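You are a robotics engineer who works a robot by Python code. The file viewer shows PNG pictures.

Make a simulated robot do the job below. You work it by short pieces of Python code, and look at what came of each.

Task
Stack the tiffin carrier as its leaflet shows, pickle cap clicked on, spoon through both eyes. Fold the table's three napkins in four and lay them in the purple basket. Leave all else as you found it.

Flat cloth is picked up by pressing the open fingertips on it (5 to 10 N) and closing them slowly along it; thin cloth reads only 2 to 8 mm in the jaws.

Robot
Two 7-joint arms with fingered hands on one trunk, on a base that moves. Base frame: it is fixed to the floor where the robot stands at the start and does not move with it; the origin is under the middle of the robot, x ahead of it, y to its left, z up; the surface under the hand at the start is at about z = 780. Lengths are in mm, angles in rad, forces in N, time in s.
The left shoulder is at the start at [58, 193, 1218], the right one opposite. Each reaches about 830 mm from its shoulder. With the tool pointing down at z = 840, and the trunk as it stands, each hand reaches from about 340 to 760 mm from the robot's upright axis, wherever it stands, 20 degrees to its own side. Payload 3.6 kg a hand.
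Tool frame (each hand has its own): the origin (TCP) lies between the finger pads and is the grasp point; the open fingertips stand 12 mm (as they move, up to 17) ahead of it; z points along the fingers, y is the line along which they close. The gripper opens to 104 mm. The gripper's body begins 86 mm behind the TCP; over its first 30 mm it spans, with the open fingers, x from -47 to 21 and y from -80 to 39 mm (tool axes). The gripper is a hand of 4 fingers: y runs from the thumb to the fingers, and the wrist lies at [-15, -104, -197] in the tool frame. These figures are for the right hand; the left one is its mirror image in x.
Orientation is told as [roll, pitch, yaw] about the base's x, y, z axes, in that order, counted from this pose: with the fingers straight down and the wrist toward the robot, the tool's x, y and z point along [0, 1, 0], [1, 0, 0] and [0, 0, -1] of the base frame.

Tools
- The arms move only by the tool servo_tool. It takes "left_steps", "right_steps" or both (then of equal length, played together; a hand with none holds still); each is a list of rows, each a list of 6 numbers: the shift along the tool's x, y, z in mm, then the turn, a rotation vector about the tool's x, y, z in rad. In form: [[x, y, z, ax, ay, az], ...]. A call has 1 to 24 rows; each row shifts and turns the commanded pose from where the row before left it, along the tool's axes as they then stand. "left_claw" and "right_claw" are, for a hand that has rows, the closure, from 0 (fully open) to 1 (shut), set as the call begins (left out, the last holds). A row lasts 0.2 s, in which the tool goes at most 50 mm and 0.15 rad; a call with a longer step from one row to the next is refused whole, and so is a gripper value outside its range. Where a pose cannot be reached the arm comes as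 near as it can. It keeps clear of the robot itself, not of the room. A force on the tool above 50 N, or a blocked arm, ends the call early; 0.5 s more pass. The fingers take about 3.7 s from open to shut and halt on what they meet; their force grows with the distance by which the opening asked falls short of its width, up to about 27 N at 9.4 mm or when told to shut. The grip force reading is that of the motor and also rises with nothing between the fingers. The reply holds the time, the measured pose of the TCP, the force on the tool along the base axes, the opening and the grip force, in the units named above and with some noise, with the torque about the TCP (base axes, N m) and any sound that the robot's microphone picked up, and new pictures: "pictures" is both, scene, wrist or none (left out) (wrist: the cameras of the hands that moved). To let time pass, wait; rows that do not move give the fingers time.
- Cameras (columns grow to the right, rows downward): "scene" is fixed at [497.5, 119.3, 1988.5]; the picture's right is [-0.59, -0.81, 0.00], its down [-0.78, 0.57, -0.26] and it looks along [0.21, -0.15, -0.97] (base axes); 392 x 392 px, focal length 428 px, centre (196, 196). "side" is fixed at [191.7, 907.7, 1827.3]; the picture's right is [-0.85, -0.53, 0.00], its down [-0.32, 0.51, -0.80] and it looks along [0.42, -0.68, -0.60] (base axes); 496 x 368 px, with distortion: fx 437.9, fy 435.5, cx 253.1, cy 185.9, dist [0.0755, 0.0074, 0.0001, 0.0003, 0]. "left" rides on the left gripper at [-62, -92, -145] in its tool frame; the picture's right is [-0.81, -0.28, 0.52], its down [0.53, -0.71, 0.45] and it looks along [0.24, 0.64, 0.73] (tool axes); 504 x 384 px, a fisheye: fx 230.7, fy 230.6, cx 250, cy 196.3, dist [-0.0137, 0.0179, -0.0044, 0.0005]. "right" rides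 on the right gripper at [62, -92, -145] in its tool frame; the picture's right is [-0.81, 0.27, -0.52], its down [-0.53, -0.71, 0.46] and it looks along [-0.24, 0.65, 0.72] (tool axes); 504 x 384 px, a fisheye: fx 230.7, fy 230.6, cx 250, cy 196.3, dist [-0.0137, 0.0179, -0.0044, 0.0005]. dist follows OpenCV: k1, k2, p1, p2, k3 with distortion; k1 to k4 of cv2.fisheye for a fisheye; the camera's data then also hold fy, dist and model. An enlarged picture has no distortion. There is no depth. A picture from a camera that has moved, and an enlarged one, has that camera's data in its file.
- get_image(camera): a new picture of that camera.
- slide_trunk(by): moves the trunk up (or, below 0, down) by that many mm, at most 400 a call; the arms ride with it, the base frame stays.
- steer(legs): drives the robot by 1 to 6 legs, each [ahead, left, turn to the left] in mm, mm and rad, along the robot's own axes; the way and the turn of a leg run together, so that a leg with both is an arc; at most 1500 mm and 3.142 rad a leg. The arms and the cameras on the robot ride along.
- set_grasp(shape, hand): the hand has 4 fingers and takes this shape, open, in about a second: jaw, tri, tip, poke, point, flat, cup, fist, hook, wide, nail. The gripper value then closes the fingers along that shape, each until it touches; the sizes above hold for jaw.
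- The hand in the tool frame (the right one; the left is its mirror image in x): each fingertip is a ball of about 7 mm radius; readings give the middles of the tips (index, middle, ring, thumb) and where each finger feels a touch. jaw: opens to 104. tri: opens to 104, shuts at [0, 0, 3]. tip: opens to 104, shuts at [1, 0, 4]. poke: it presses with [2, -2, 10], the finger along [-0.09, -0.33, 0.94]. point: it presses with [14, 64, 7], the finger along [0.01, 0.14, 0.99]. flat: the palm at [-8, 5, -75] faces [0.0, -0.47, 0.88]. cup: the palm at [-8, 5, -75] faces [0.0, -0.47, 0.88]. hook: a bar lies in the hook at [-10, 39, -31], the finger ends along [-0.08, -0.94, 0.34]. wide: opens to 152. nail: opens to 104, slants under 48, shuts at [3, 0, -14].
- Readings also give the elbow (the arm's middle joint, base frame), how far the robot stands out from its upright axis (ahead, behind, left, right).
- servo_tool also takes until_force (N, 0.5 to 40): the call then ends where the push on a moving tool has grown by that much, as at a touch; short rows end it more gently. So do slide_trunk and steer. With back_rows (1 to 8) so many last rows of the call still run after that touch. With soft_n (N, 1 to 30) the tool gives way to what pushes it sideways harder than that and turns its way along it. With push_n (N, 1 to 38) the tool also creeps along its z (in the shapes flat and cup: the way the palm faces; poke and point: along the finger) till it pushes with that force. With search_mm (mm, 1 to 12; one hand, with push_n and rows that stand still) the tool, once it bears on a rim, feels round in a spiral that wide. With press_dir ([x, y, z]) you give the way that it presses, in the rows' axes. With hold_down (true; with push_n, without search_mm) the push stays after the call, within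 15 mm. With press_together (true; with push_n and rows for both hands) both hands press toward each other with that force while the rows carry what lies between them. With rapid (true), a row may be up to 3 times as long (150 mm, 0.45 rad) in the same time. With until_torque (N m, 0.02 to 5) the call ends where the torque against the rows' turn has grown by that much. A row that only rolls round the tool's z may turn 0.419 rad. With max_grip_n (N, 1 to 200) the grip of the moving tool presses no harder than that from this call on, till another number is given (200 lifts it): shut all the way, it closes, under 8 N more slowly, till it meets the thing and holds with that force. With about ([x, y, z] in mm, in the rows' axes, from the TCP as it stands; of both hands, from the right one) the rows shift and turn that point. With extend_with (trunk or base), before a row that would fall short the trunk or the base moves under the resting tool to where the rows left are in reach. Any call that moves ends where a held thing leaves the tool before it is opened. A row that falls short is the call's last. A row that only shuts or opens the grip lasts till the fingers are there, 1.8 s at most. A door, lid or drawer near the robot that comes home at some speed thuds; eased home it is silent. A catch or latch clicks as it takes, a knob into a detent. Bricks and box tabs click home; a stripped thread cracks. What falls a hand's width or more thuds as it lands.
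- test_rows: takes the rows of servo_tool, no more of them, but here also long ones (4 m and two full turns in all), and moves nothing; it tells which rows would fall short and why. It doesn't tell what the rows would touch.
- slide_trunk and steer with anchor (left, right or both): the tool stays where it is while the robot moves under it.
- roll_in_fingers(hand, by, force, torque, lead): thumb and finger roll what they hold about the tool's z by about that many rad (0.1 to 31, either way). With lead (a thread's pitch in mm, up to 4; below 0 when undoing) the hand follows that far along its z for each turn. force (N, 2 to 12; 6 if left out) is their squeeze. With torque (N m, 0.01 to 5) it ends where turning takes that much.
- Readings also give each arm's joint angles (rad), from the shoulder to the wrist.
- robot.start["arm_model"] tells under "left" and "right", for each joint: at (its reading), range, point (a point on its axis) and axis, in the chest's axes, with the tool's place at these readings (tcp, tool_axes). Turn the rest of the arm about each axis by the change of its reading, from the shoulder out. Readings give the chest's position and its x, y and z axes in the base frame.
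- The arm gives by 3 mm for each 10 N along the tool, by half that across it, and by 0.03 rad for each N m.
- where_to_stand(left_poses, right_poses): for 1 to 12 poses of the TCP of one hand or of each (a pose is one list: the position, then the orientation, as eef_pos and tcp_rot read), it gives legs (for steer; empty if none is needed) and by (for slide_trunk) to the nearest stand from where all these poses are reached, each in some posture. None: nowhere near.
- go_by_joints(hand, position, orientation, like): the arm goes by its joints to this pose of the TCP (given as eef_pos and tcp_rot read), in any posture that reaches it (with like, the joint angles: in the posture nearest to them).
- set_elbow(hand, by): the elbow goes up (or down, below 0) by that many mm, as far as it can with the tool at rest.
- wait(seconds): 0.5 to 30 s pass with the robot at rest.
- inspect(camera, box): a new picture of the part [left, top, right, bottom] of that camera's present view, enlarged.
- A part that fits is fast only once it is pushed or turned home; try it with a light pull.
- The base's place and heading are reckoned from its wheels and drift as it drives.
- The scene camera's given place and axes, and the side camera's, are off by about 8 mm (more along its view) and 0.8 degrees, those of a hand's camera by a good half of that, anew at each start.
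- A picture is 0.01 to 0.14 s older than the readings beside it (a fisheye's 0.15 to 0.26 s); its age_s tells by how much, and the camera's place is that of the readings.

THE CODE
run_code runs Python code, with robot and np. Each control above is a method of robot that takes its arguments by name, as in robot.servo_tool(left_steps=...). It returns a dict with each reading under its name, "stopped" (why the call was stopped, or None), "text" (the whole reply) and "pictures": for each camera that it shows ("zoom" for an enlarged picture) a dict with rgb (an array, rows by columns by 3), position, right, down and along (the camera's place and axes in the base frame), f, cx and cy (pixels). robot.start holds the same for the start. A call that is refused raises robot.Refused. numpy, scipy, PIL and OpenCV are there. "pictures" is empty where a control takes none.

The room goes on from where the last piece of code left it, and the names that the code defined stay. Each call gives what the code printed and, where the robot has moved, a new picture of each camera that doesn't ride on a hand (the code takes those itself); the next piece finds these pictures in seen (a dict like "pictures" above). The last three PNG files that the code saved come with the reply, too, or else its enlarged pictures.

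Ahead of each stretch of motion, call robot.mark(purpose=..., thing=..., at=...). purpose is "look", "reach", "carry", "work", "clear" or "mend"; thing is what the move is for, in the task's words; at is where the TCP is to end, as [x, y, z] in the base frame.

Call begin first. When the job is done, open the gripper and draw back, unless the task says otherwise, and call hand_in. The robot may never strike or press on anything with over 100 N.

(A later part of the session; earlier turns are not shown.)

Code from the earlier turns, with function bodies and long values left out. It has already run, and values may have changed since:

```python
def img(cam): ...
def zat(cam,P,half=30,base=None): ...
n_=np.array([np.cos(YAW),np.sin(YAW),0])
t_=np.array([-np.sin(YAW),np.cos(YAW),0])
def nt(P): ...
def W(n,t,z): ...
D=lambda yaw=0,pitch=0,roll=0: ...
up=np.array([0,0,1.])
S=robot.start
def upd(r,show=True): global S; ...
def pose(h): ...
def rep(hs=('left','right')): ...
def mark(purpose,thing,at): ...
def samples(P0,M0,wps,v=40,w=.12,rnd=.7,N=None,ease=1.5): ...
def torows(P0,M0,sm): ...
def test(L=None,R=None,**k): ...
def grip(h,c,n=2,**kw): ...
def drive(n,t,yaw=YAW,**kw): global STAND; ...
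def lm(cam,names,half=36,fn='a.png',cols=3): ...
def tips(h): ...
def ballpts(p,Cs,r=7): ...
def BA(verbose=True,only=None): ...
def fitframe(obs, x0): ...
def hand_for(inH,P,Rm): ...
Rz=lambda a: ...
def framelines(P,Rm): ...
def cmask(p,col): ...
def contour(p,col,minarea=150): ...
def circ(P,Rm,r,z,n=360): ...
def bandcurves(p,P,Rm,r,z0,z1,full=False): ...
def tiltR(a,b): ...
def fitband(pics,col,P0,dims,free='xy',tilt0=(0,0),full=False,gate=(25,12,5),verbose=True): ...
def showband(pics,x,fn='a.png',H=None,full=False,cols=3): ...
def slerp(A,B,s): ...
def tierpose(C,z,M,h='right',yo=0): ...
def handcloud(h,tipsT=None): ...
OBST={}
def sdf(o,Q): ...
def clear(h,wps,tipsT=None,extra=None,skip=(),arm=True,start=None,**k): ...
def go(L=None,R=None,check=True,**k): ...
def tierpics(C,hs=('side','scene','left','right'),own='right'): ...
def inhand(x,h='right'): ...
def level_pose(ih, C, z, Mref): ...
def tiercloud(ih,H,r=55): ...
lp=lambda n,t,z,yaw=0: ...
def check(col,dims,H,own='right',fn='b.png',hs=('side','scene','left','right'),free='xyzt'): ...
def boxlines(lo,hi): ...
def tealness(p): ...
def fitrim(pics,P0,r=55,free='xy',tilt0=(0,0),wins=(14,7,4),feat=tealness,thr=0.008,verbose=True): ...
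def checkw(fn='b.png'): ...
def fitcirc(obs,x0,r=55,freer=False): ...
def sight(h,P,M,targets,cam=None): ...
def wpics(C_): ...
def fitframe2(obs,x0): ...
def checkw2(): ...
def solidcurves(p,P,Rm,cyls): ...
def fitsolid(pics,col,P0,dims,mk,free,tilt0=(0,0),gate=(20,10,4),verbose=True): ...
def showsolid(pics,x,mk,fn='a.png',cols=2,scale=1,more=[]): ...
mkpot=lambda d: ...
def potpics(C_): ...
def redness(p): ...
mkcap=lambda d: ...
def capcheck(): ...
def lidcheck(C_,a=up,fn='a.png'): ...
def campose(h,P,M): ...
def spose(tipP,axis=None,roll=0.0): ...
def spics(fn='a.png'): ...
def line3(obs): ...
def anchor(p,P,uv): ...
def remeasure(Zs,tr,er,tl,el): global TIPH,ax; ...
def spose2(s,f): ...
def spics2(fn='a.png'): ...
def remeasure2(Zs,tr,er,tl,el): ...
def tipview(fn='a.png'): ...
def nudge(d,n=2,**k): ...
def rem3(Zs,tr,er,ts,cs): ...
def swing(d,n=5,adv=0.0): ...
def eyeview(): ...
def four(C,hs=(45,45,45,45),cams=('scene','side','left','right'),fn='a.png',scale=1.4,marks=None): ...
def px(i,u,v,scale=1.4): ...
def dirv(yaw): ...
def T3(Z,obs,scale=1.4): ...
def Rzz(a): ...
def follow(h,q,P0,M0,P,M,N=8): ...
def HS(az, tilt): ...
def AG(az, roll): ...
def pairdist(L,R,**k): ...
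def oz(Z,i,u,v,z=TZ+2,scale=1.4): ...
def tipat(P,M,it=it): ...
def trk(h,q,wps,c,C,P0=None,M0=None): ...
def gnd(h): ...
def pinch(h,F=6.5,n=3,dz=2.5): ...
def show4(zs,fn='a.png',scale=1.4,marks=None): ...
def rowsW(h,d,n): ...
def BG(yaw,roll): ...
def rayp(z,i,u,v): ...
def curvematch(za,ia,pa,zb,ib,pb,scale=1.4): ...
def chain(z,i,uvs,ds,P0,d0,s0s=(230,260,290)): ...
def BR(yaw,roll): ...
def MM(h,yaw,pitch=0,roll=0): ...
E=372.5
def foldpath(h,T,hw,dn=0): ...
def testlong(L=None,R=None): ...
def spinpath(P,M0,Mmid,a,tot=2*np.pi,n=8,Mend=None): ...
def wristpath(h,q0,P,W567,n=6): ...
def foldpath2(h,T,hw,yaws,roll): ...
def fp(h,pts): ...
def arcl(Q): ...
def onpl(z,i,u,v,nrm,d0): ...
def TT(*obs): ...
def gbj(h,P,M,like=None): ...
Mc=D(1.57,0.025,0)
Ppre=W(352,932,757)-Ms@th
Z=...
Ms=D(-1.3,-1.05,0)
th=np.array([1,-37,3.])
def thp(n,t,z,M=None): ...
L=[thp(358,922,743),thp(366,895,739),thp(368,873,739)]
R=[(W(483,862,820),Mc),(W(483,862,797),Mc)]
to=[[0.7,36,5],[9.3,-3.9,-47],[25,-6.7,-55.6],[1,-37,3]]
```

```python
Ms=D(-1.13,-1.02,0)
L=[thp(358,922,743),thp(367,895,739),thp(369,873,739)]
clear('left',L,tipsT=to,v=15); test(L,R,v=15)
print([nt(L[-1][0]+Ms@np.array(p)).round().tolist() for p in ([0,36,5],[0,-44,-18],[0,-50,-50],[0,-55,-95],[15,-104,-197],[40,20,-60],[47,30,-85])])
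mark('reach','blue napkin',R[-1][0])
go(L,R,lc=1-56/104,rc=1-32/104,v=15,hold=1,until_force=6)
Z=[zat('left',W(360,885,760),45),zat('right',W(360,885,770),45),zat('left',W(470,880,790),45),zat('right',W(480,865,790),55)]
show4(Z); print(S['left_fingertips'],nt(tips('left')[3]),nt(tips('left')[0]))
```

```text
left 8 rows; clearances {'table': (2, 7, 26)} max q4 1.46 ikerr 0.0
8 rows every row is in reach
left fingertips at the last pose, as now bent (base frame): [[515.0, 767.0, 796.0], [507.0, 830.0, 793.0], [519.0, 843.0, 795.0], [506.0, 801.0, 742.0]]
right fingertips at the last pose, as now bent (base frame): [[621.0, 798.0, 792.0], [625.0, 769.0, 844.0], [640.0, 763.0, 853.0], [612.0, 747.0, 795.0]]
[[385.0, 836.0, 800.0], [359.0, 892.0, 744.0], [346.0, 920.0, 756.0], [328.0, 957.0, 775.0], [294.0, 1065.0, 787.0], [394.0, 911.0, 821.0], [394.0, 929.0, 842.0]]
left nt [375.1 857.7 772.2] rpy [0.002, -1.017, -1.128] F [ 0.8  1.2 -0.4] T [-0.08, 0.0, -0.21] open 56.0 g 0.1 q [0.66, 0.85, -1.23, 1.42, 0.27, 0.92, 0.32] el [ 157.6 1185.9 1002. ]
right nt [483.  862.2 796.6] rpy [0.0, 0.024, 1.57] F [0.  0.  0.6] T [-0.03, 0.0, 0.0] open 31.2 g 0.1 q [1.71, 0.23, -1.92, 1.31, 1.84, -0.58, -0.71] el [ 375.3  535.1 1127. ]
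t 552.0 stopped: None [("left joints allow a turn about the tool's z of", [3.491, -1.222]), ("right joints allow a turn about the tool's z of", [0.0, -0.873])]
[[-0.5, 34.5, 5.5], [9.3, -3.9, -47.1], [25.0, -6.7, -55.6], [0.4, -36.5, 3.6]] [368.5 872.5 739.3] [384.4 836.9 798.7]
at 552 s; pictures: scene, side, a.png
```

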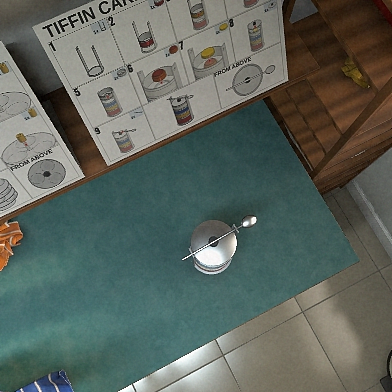

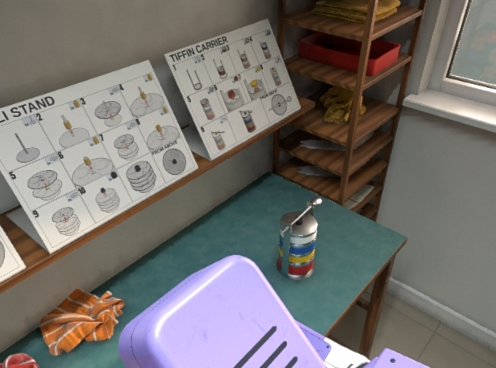

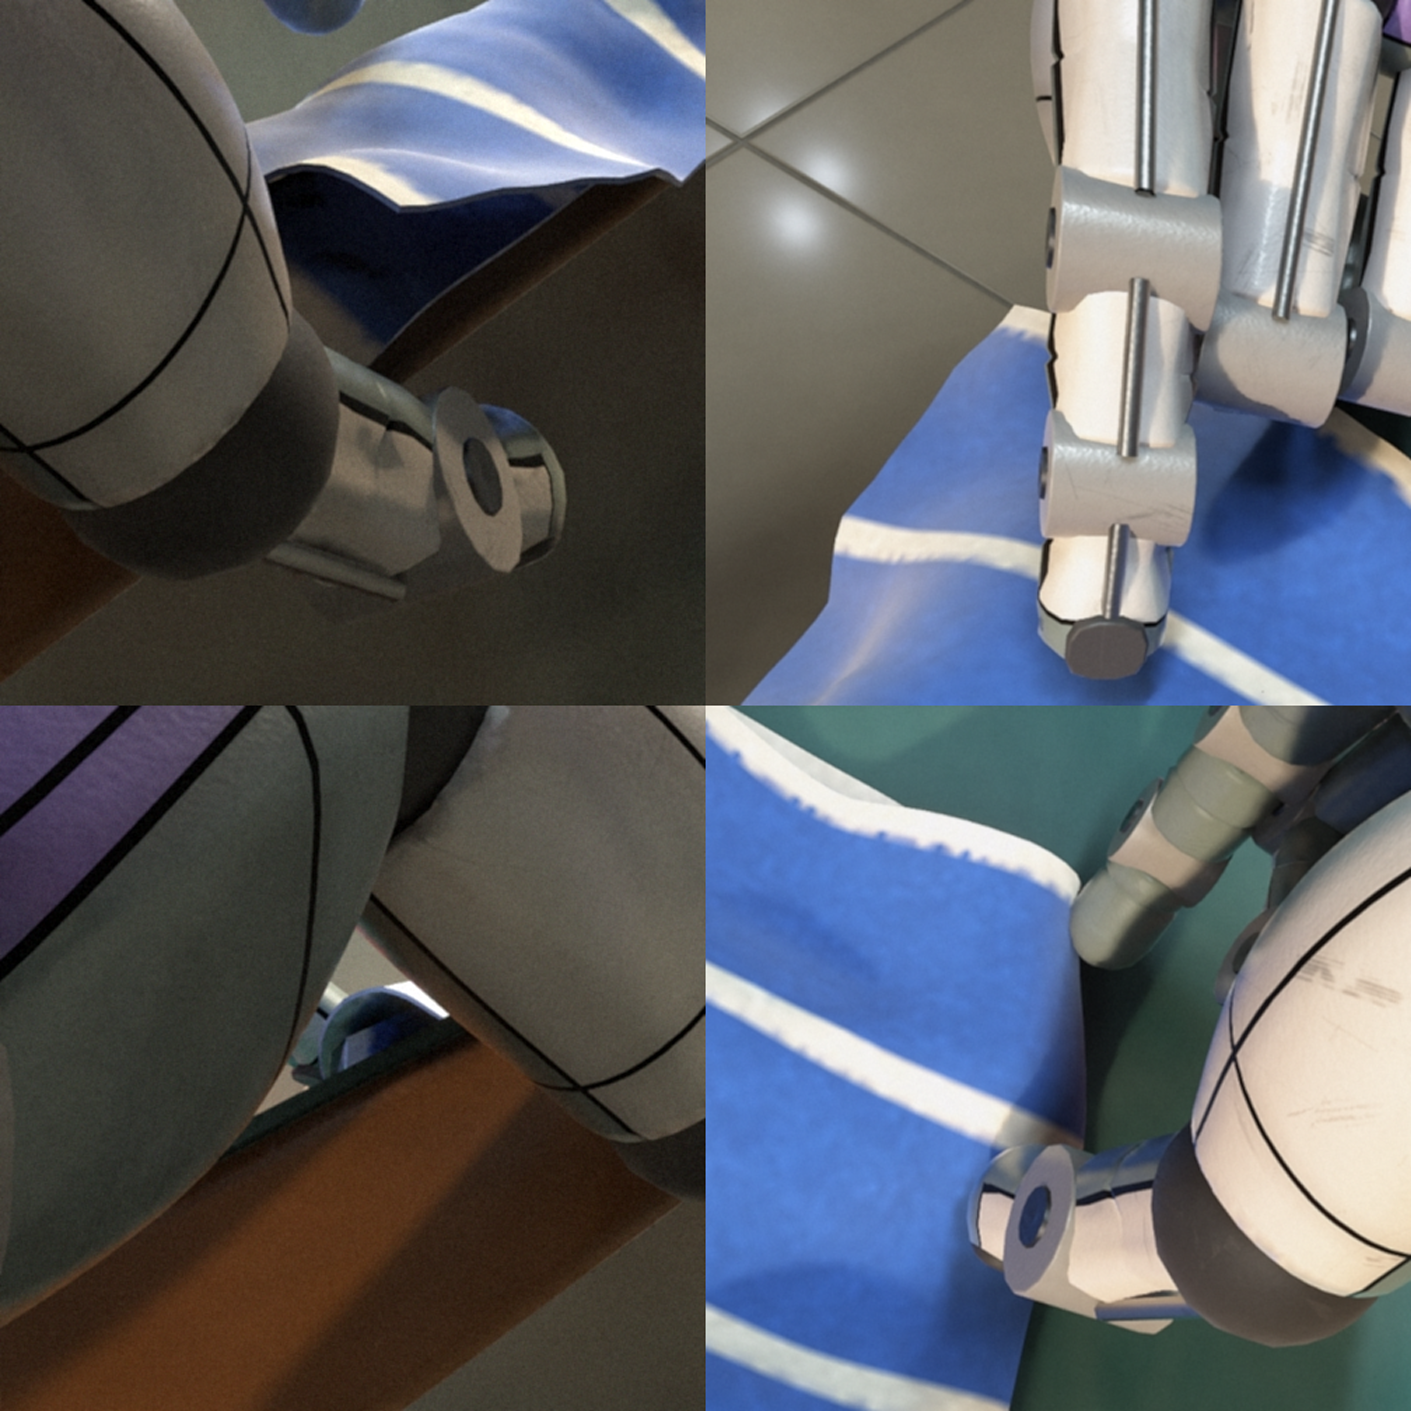

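```python
L=[thp(363,872,744),thp(355,872,751),thp(350,872,760),thp(350,872,768),thp(358,872,772)]
R=[(W(486,862,815),Mc),(W(468,861,818),Mc)]
clear('left',L,tipsT=to,v=8)
mark('reach','blue napkin',L[-1][0])
go(L,R,v=8,hold=1)
Z=[zat('left',W(355,885,775),45),zat('right',W(360,885,770),45),zat('left',W(470,880,790),45),zat('right',W(480,865,790),55)]
show4(Z); print(nt(tips('left')[3]),nt(tips('left')[0]))
```

```text
left 8 rows; clearances {'table': (3, 1, 24)} max q4 1.6 ikerr 0.0
left nt [364.7 856.4 805.1] rpy [0.002, -1.017, -1.13] F [ 0.8  1.1 -0.3] T [-0.05, 0.0, -0.21] open 56.0 g 0.1 q [0.63, 0.94, -1.2, 1.6, 0.3, 0.83, 0.3] el [ 147.5 1205.6 1022. ]
right nt [468.4 860.7 818.7] rpy [0.002, 0.031, 1.57] F [0.  0.  0.3] T [-0.02, -0.01, 0.0] open 31.2 g 0.1 q [1.79, 0.26, -1.98, 1.44, 1.8, -0.55, -0.58] el [ 379.7  525.6 1152. ]
t 554.0 stopped: None [("left joints allow a turn about the tool's z of", [3.491, -1.222]), ("right joints allow a turn about the tool's z of", [0.0, -1.222])]
[358.2 871.2 772.2] [374.  835.5 831.6]
at 554 s; pictures: scene, side, a.png
```

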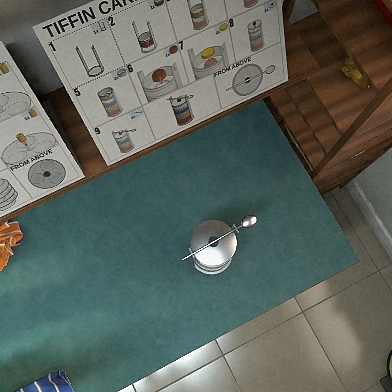

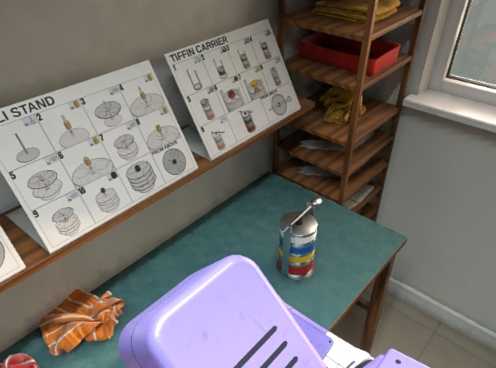

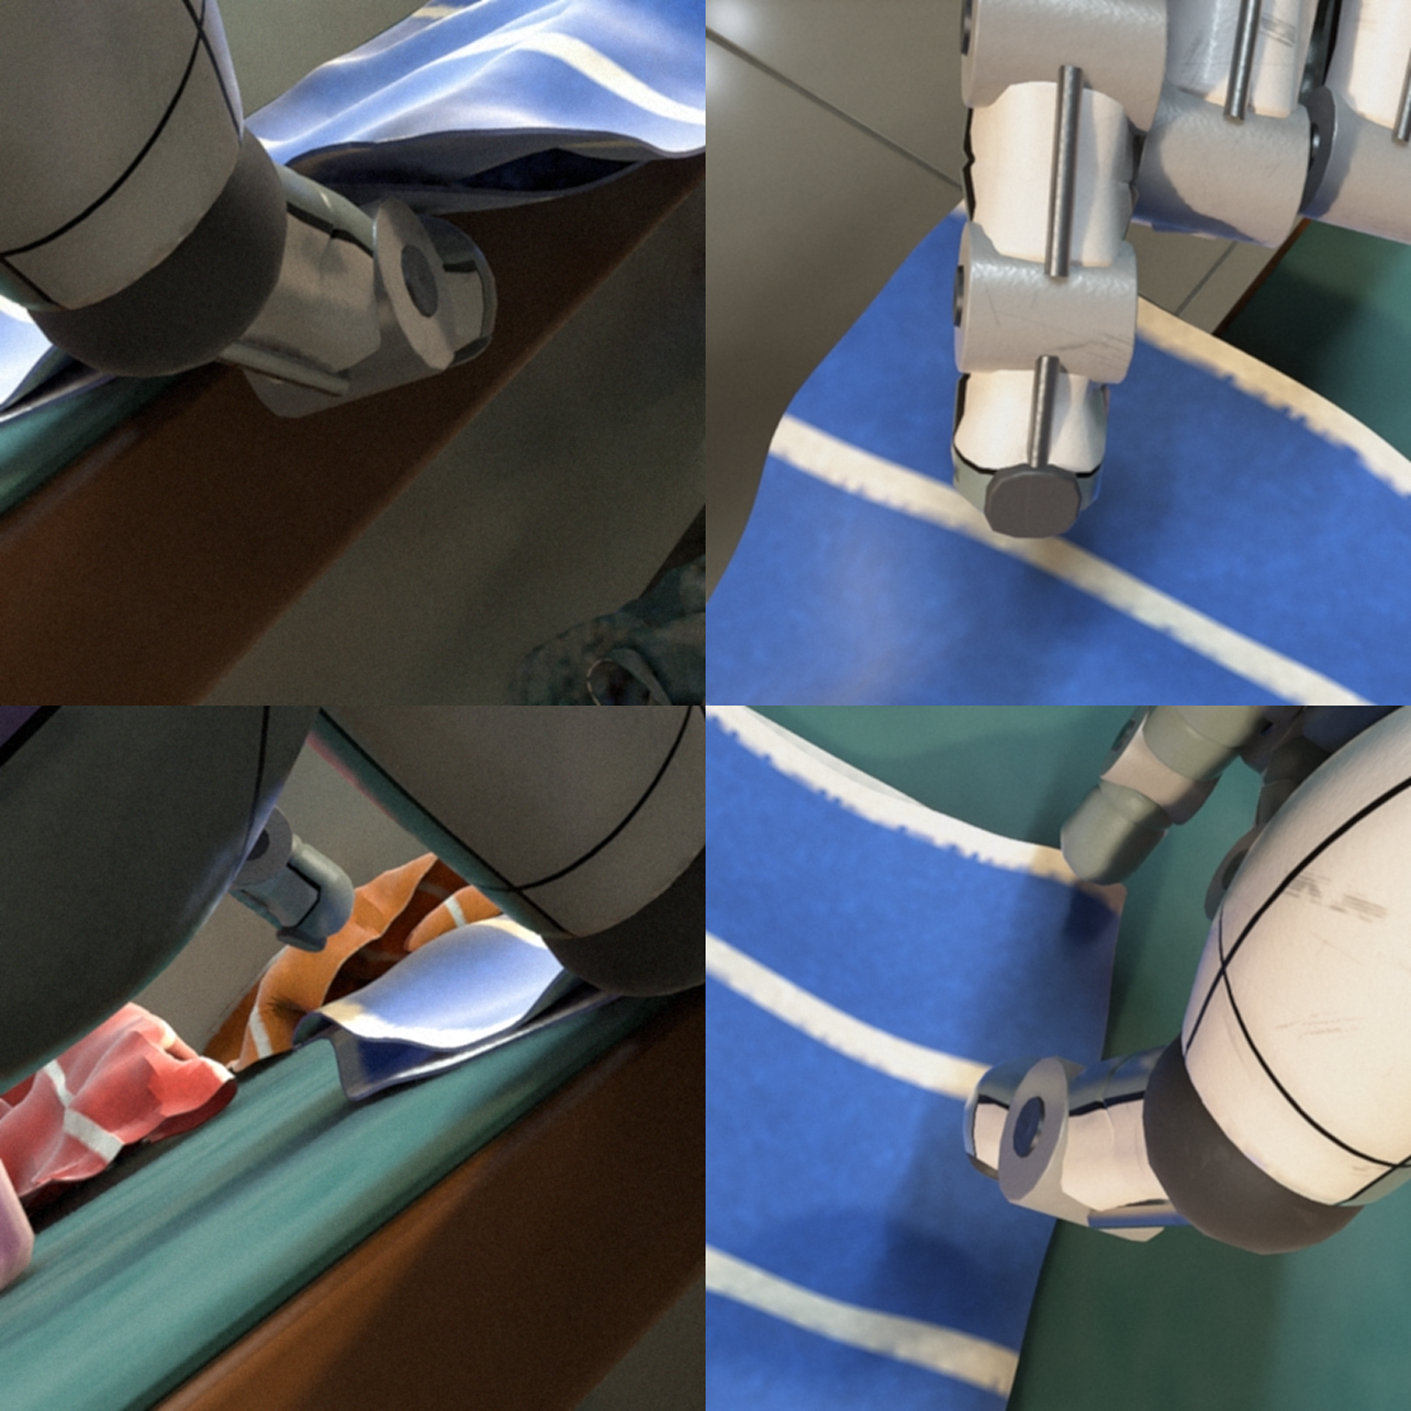

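```python
def gain(z,g=0.5):
    q=dict(z); q['rgb']=(255*(z['rgb']/255.)**g).astype(np.uint8); return q
Z2=[gain(zat('left',W(352,868,782),24)),Z[1]]
show4(Z2,marks=[W(n,t,780.5) for n in (339,350,358,371) for t in (872,892)]); print(nt(Z2[0]['position']))
print(nt(oz(Z,1,780,420,z=783)),nt(oz(Z,1,955,205,z=783)),nt(oz(Z,1,1150,303,z=785)))
```

```text
[227.8 994.1 803.1]
[337.  847.7 783. ] [332.7 888.2 783. ] [361.7 889.9 785. ]
at 554 s; pictures: a.png
```

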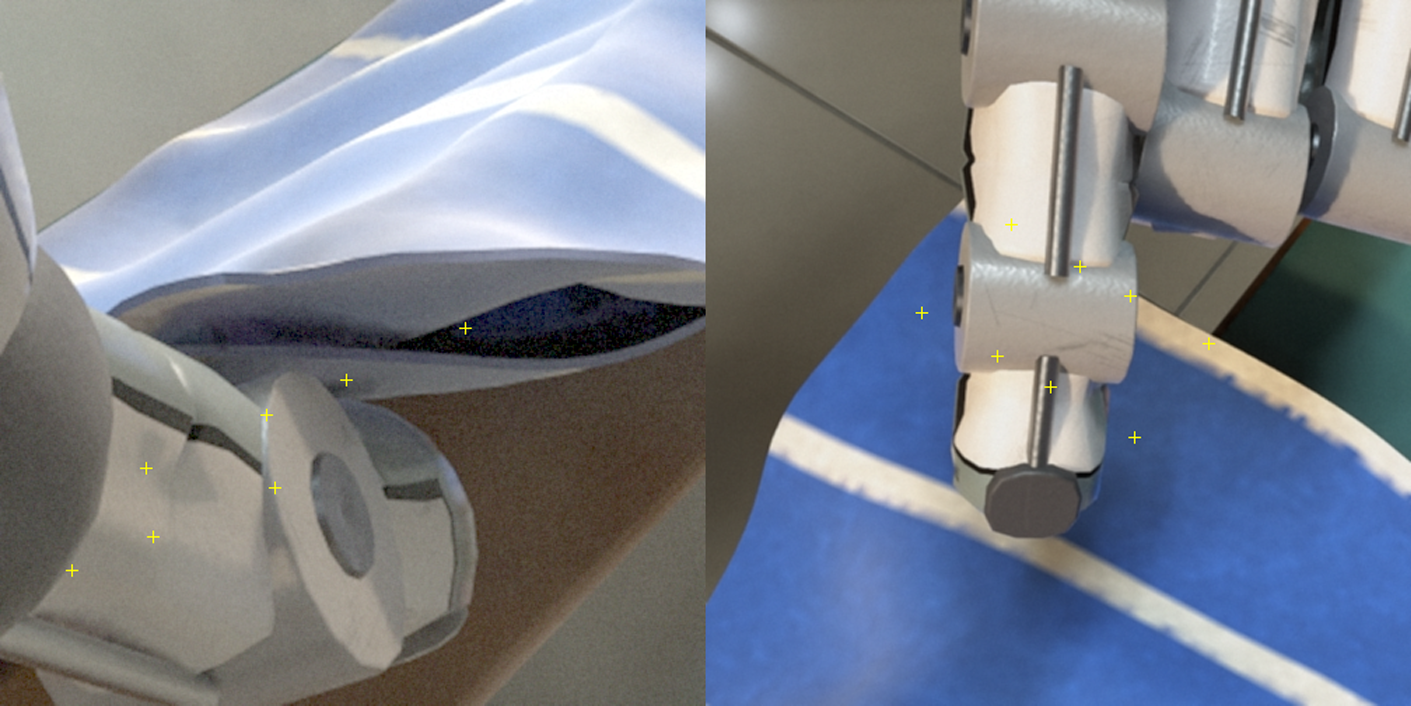

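```python
print([nt(oz(Z,3,u,v,z=795)).round().tolist() for u,v in [(1125,890),(1103,1055),(1055,1225),(1010,1395)]])
L=[(W(356,871,782),Ms)]
R=[(W(465,860,806),Mc),(W(473,860,795),Mc)]
mark('reach','blue napkin',L[-1][0])
go(L,R,lc=1.0,N=11,ease=0.5,max_grip_n=15,hold=2)
print(S['left_fingertips'],S.get('left_touch'))
Z=[gain(zat('left',W(355,875,780),40)),zat('right',W(360,880,780),45),zat('left',W(470,880,790),45),zat('right',W(480,865,790),55)]
show4(Z)
```

```text
[[482.0, 891.0, 795.0], [487.0, 862.0, 795.0], [487.0, 834.0, 795.0], [488.0, 811.0, 795.0]]
left nt [355.1 870.3 782. ] rpy [0.0, -1.026, -1.133] F [ 0.9  0.9 -0.2] T [-0.08, -0.01, -0.23] open 0.0 g 14.5 q [0.61, 0.91, -1.22, 1.48, 0.28, 0.94, 0.3] el [ 144.4 1199.  1014. ]
right nt [472.8 860.2 794.3] rpy [-0.002, 0.024, 1.57] F [ 0.  -0.2  0.6] T [-0.01, 0.01, 0.01] open 31.2 g 0.0 q [1.72, 0.24, -1.95, 1.36, 1.81, -0.54, -0.66] el [ 375.  530. 1131.]
t 557.0 stopped: None [('left_mean force', [1.13, 0.79, -0.25]), ('right_mean force', [-0.07, -0.19, 0.6]), ("left joints allow a turn about the tool's z of", [3.491, -1.396]), ("right joints allow a turn about the tool's z of", [0.0, -1.047])]
[[-2.1, 2.8, 3.9], [9.8, -3.2, -51.9], [25.2, -7.0, -61.4], [1.0, -9.6, 3.5]] None
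at 557 s; pictures: scene, side, a.png
```

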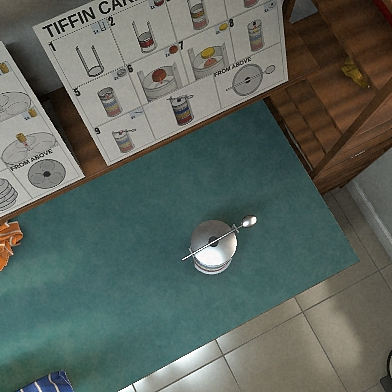

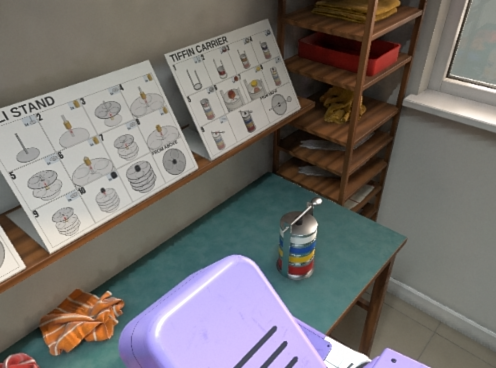

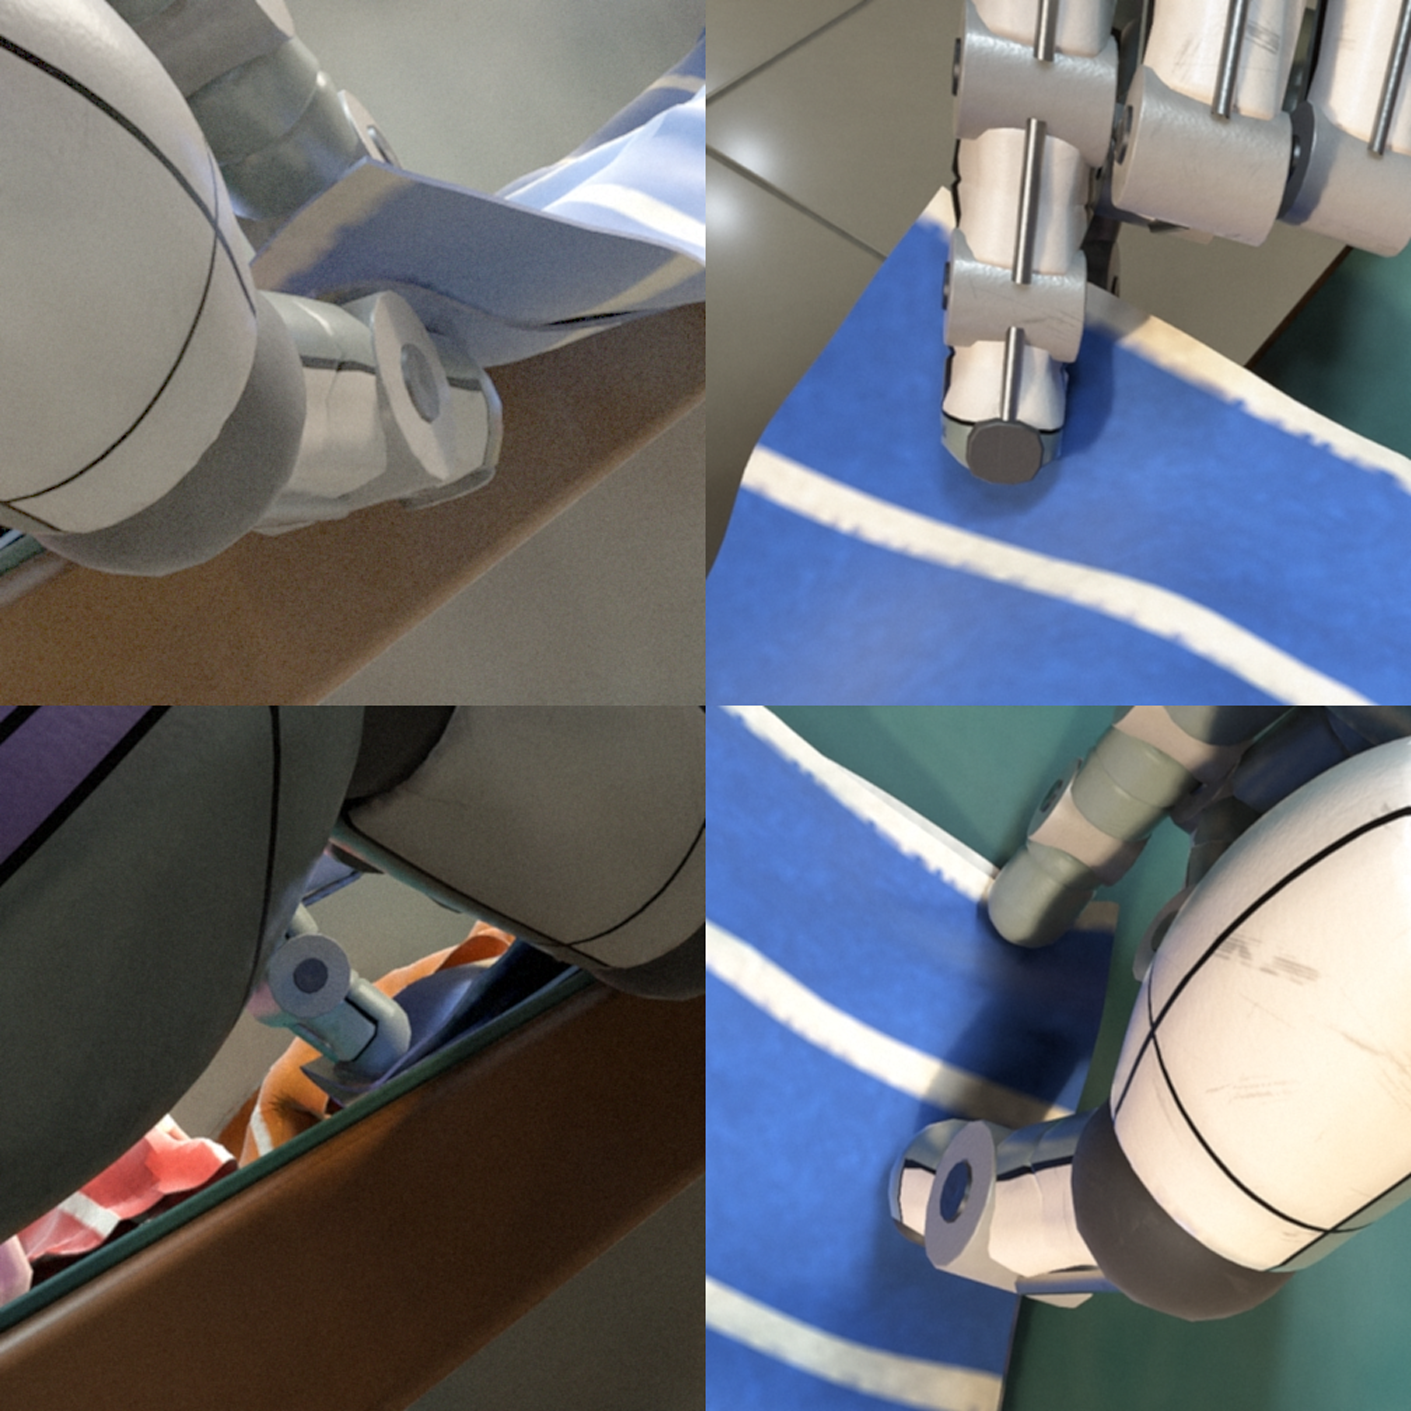

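```python
mark('reach','blue napkin',W(479,850,790))
P,M=pose('right')
upd(robot.servo_tool(right_steps=rowsW('right',6*n_+1*up,2)),False)
upd(robot.servo_tool(right_steps=[[0,0,1.5,0,0,0]]*2+[[0]*6]*2,push_n=6.5),False); rep(['right'])
if S['right_wrist_force'][2]<4.5: upd(robot.servo_tool(right_steps=[[0]*6]*3,push_n=6.5),False); rep(['right'])
Za=zat('right',W(480,865,790),55)
upd(robot.servo_tool(right_steps=rowsW('right',-9*t_,6),right_claw=1.0,push_n=6.5,max_grip_n=18),False); rep(['right']); print(S['right_fingertips'])
Z=[Za,zat('right',W(480,865,790),55),zat('left',W(470,870,790),35),zat('right',W(440,760,790),110)]
show4(Z)
```

```text
right nt [479.7 861.5 791.9] rpy [-0.004, 0.019, 1.57] F [0.2 1.3 3.8] T [0.06, -0.01, 0.0] open 29.8 g 1.6 q [1.7, 0.24, -1.92, 1.32, 1.83, -0.56, -0.7] el [ 374.6  533.  1125. ]
t 559.1 stopped: None [('left_mean force', [1.47, 0.66, -0.06]), ('right_mean force', [-0.45, 0.48, 5.6]), ("right joints allow a turn about the tool's z of", [0.0, -1.047])]
right nt [478.8 861.2 792. ] rpy [-0.004, 0.017, 1.57] F [-1.   0.8  7.1] T [0.11, -0.01, 0.02] open 26.8 g 0.6 q [1.7, 0.24, -1.92, 1.32, 1.83, -0.56, -0.71] el [ 373.7  531.8 1125. ]
t 560.1 stopped: None [('left_mean force', [1.44, 0.66, -0.12]), ('right_mean force', [-0.43, 0.87, 6.73]), ("right joints allow a turn about the tool's z of", [0.0, -1.047])]
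right nt [479.7 853.7 791.8] rpy [-0.005, 0.016, 1.57] F [1.5 4.  7.5] T [0.02, -0.01, -0.01] open 10.2 g 17.5 q [1.7, 0.26, -1.92, 1.34, 1.82, -0.56, -0.72] el [ 372.6  525.6 1124. ]
t 561.9 stopped: None [("right joints allow a turn about the tool's z of", [0.0, -1.047])]
[[3.1, 8.1, 2.3], [-7.7, -1.9, -58.6], [-25.3, -4.3, -66.0], [2.1, -6.9, 0.5]]
at 562 s; pictures: scene, side, a.png
```

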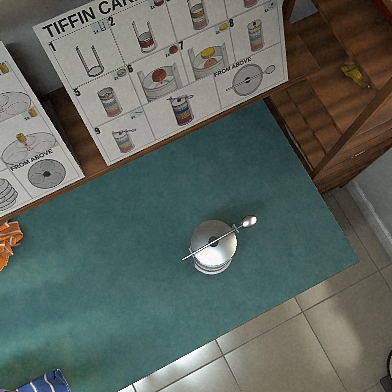

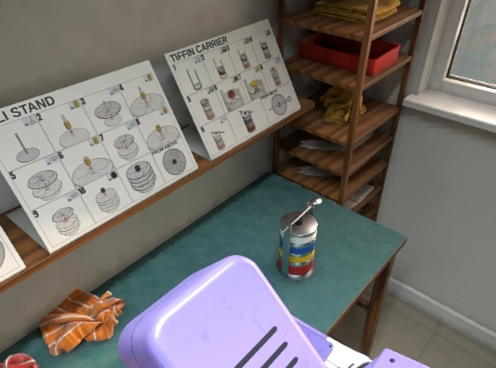

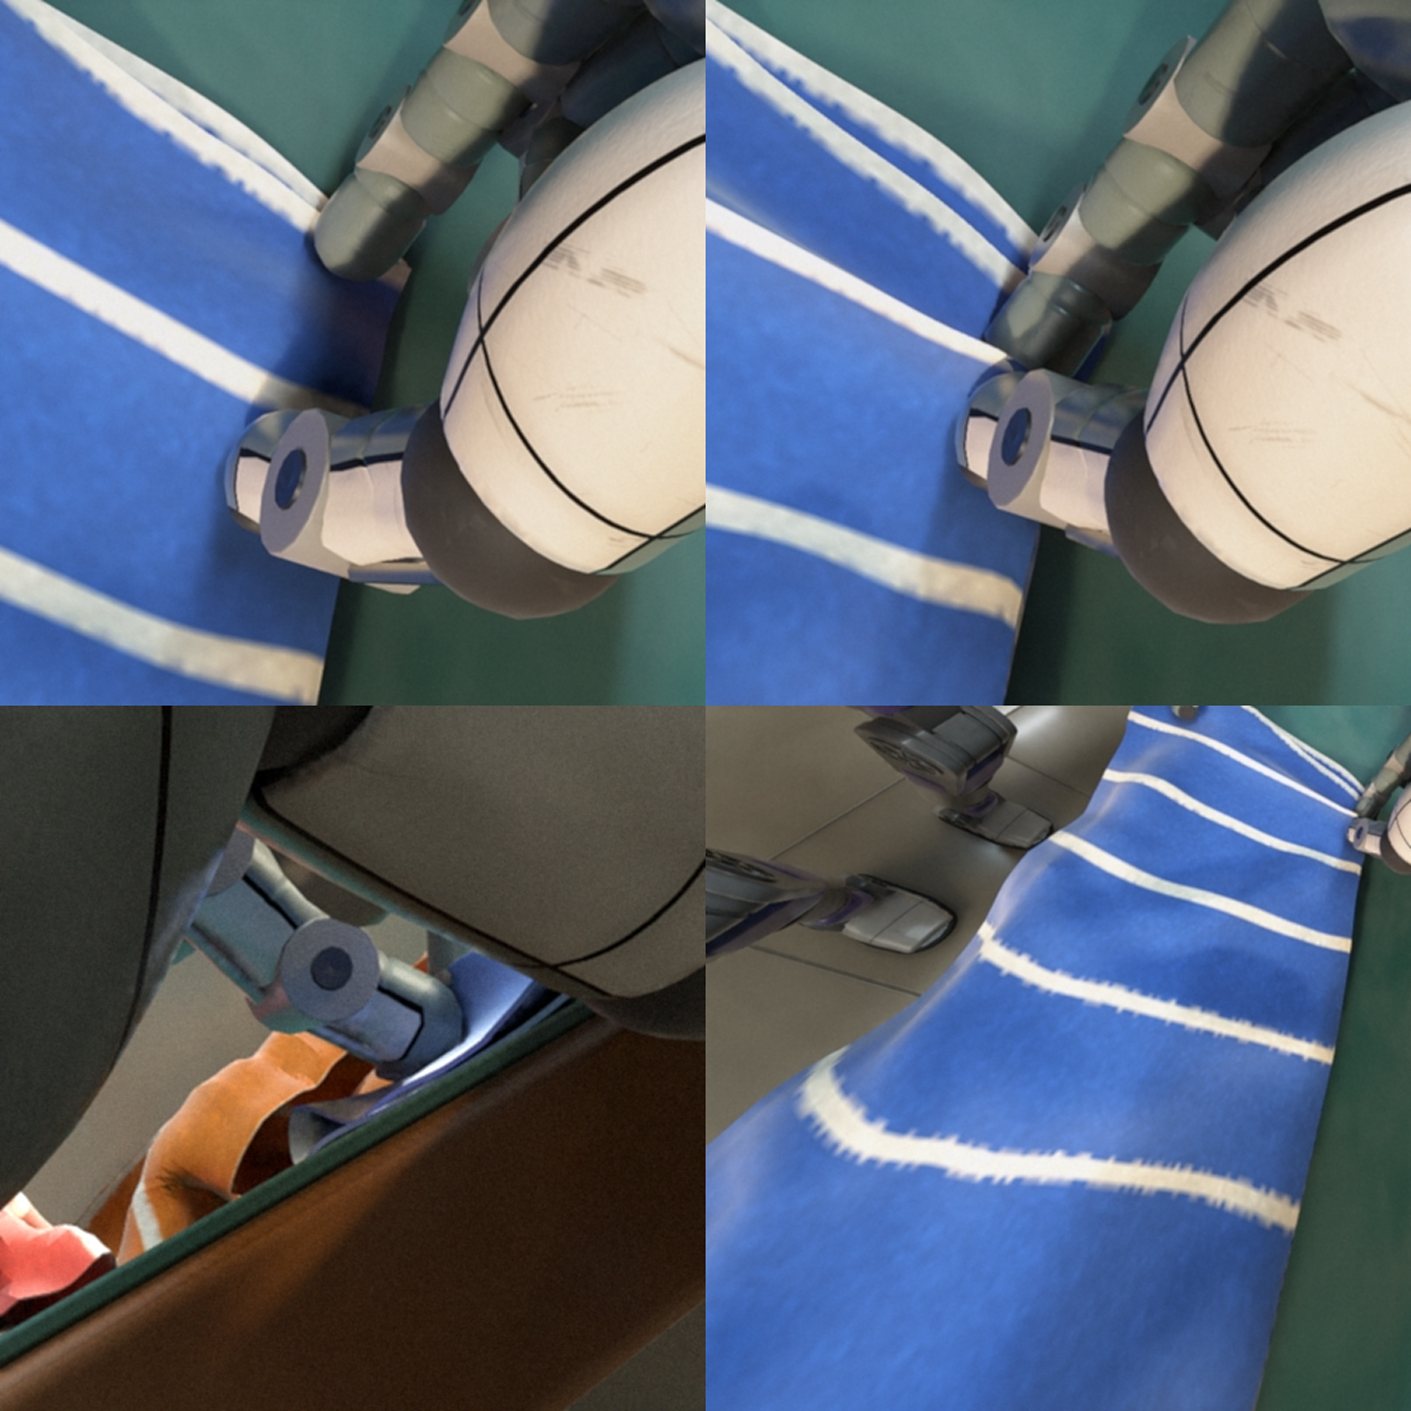

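```python
def Dl(p,y=-1.2): return D(y,p,0)
L=[(W(356,850,808),Dl(-0.9,-1.15)),(W(356,805,852),Dl(-0.6)),(W(356,741,886),Dl(-0.2)),(W(356,675,852),Dl(0.15)),(W(356,622,800),Dl(0.35))]
R=[(W(479,842,815),D(1.57,0.02)),(W(479,800,846),D(1.57,0.0)),(W(479,741,872),D(1.57,-0.1)),(W(479,688,842),D(1.57,-0.3)),(W(479,643,804),D(1.57,-0.45))]
pairdist(L,R,v=25); clear('left',L,v=25); clear('right',R,v=25); test(L,R,v=25)
def handdist(L,R,**k):
    n=max(len(samples(*pose('left'),L,**k)),len(samples(*pose('right'),R,**k)))
    a=samples(*pose('left'),L,N=n,**k); b=samples(*pose('right'),R,N=n,**k); ha,hb=handcloud('left'),handcloud('right'); o=[]
    for (P,M),(Q,N_) in zip(a,b):
        A=ha[:,:3]@M.T+P; B=hb[:,:3]@N_.T+Q
        o.append(int((np.linalg.norm(A[:,None]-B[None],axis=2)-ha[:,3,None]-hb[None,:,3]).min()))
    print('hand gap',o)
handdist(L,R,v=25)
print([nt(onpl(Z[3],3,u,v,up,790)).round().tolist() for u,v in [(1350,945),(1332,1057),(1297,1215)]])
```

```text
[125, 123, 123, 123, 123, 123, 123, 123, 123, 123, 123, 124, 124, 124, 124]
left 15 rows; clearances {'table': (7, 0, 24)} max q4 2.27 ikerr 0.0
right 12 rows; clearances {'table': (9, 0, 0), 'basket': (39, 0, 19)} max q4 1.63 ikerr 0.0
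15 rows every row is in reach
left fingertips at the last pose, as now bent (base frame): [[450.0, 556.0, 795.0], [464.0, 542.0, 855.0], [480.0, 544.0, 863.0], [450.0, 568.0, 799.0]]
right fingertips at the last pose, as now bent (base frame): [[573.0, 563.0, 803.0], [578.0, 527.0, 854.0], [594.0, 519.0, 859.0], [571.0, 550.0, 798.0]]
hand gap [83, 79, 74, 70, 67, 64, 62, 58, 53, 49, 46, 44, 42, 41, 41]
[[492.0, 790.0, 790.0], [497.0, 749.0, 790.0], [499.0, 709.0, 790.0]]
at 562 s; pictures: scene, side
```

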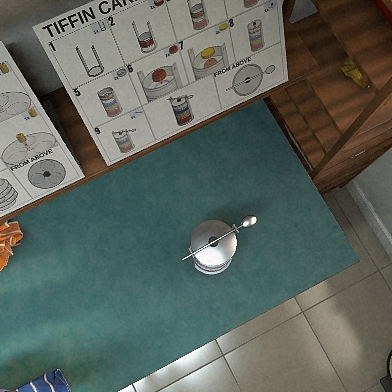

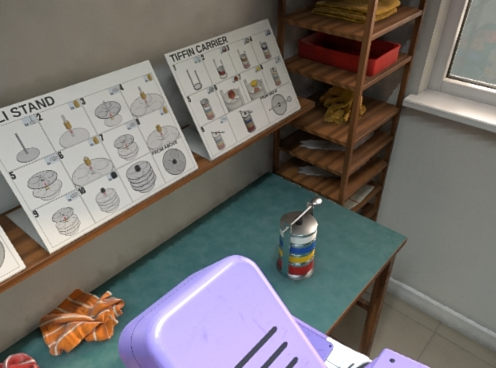

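```python
mark('work','blue napkin',L[-1][0])
go(L[:2],R[:2],v=25,hold=1)
Z=[zat('left',W(410,800,820),90),zat('right',W(420,790,820),100),img('left'),img('right')]
show4(Z)
```

```text
left nt [356.4 804.9 851.5] rpy [-0.003, -0.6, -1.196] F [ 0.7  0.8 -0.1] T [-0.07, 0.06, -0.14] open 0.0 g 14.7 q [1.02, 1.07, -1.46, 2.11, 0.2, 0.04, 0.56] el [ 195.7 1228.  1077. ]
right nt [478.1 797.3 841.9] rpy [0.007, 0.009, 1.569] F [-0.1 -0.   0.6] T [-0.04, -0.01, -0.01] open 10.2 g 17.6 q [1.81, 0.46, -1.91, 1.55, 1.86, -0.62, -0.72] el [ 363.7  464.6 1159. ]
t 563.7 stopped: None [("left joints allow a turn about the tool's z of", [4.363, -1.571]), ("right joints allow a turn about the tool's z of", [0.175, -2.269])]
at 564 s; pictures: scene, side, a.png
```

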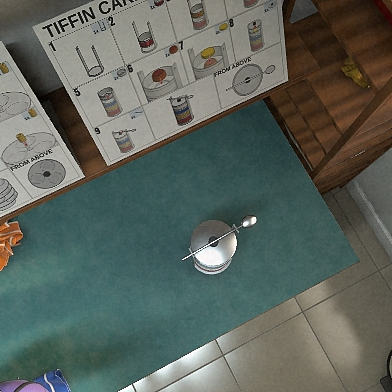

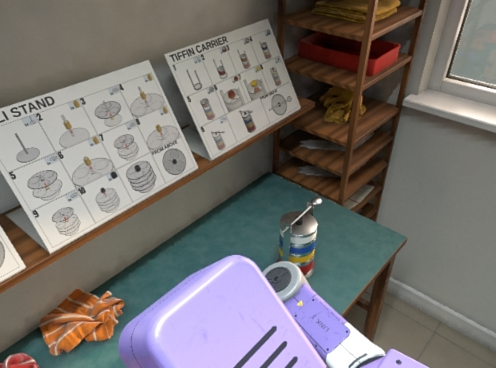

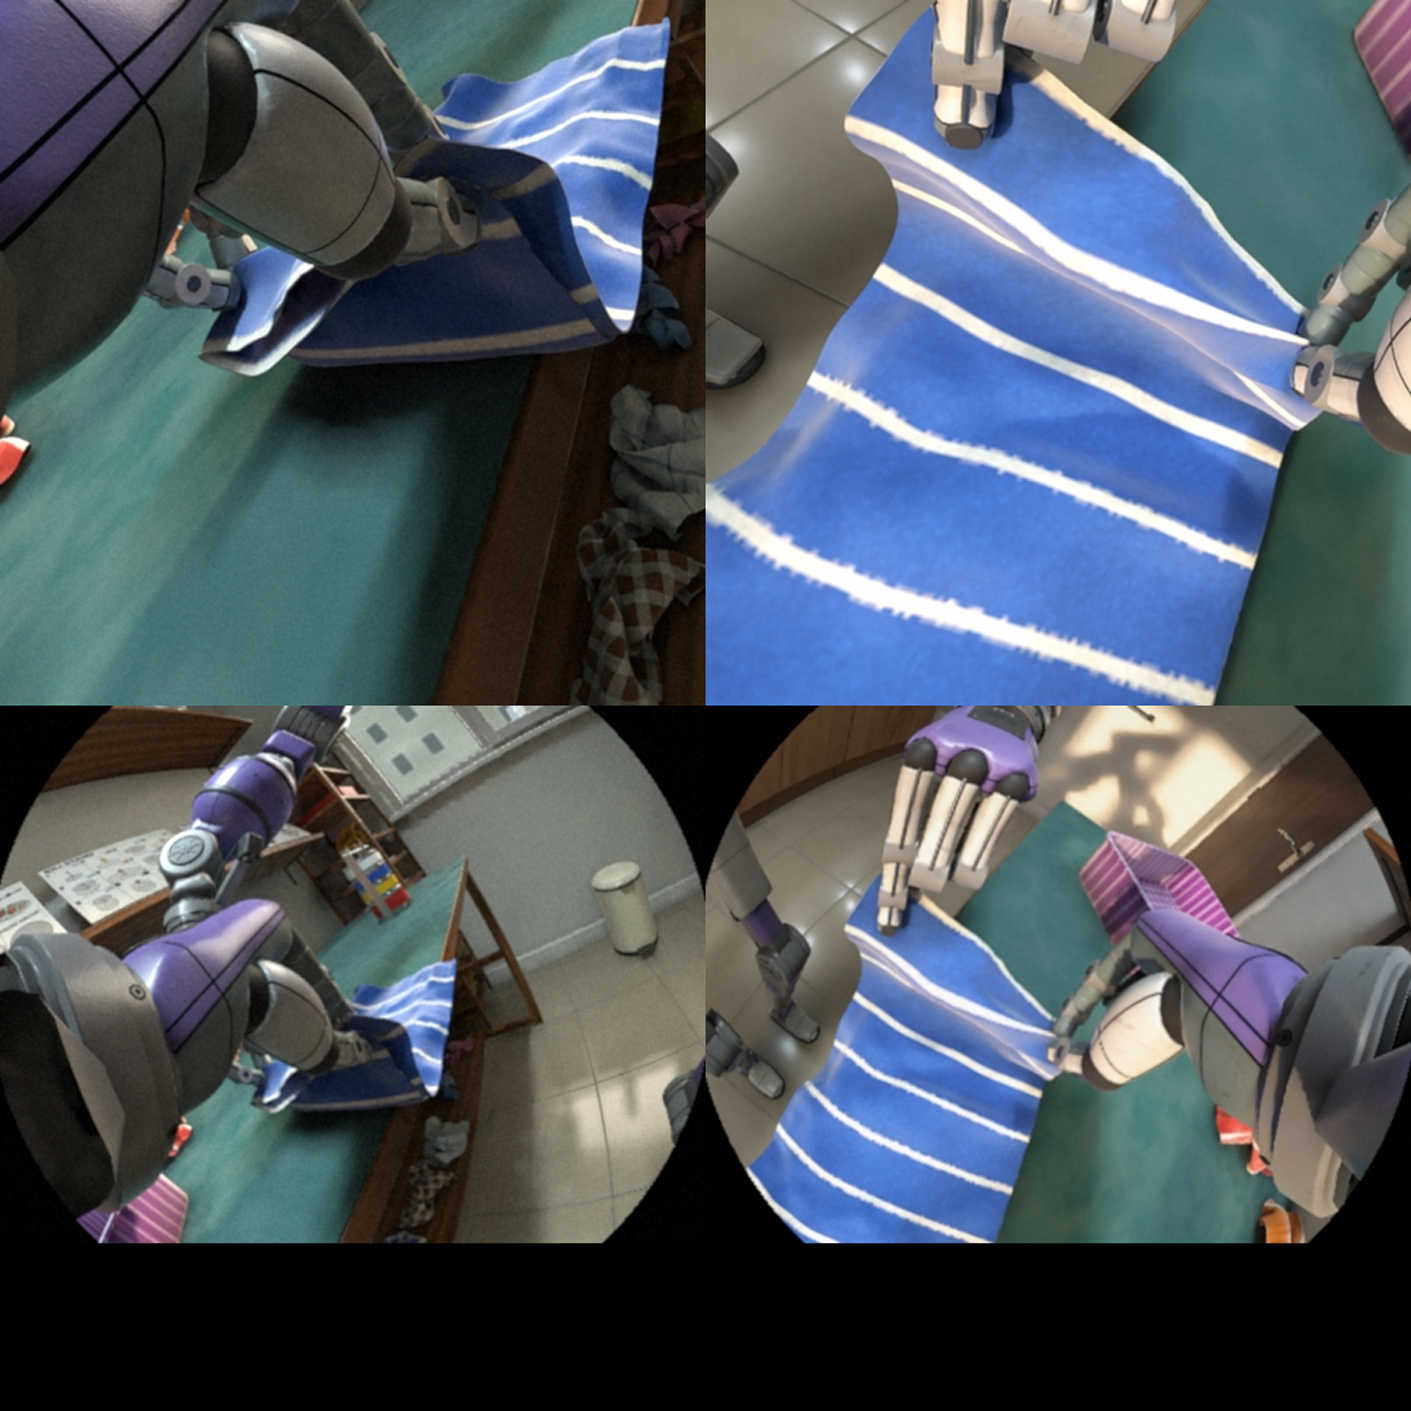

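```python
L[-1]=(W(356,626,802),L[-1][1]); R[-1]=(W(480,646,806),R[-1][1])
go(L[2:],R[2:],v=25,hold=1)
Z=[zat('left',W(400,670,790),100),zat('right',W(420,640,790),90),img('left'),img('right')]
show4(Z)
```

```text
left nt [355.3 625.8 801.6] rpy [0.005, 0.349, -1.203] F [ 1.4 -0.4  0.7] T [0.06, -0.05, 0.01] open 0.0 g 14.7 q [1.6, -0.0, -1.82, 1.58, 1.02, -1.09, 0.53] el [ 373.3  936.3 1097. ]
right nt [479.9 645.9 805.9] rpy [-0.005, -0.449, 1.572] F [-1.6 -0.3  0.3] T [-0.04, -0.01, -0.02] open 10.2 g 18.1 q [1.28, 0.82, -1.38, 1.26, 2.49, -0.96, -1.82] el [ 257.2  372.6 1074. ]
t 566.6 stopped: None [("left joints allow a turn about the tool's z of", [1.396, -1.571]), ("right joints allow a turn about the tool's z of", [1.222, -1.745])]
at 567 s; pictures: scene, side, a.png
```

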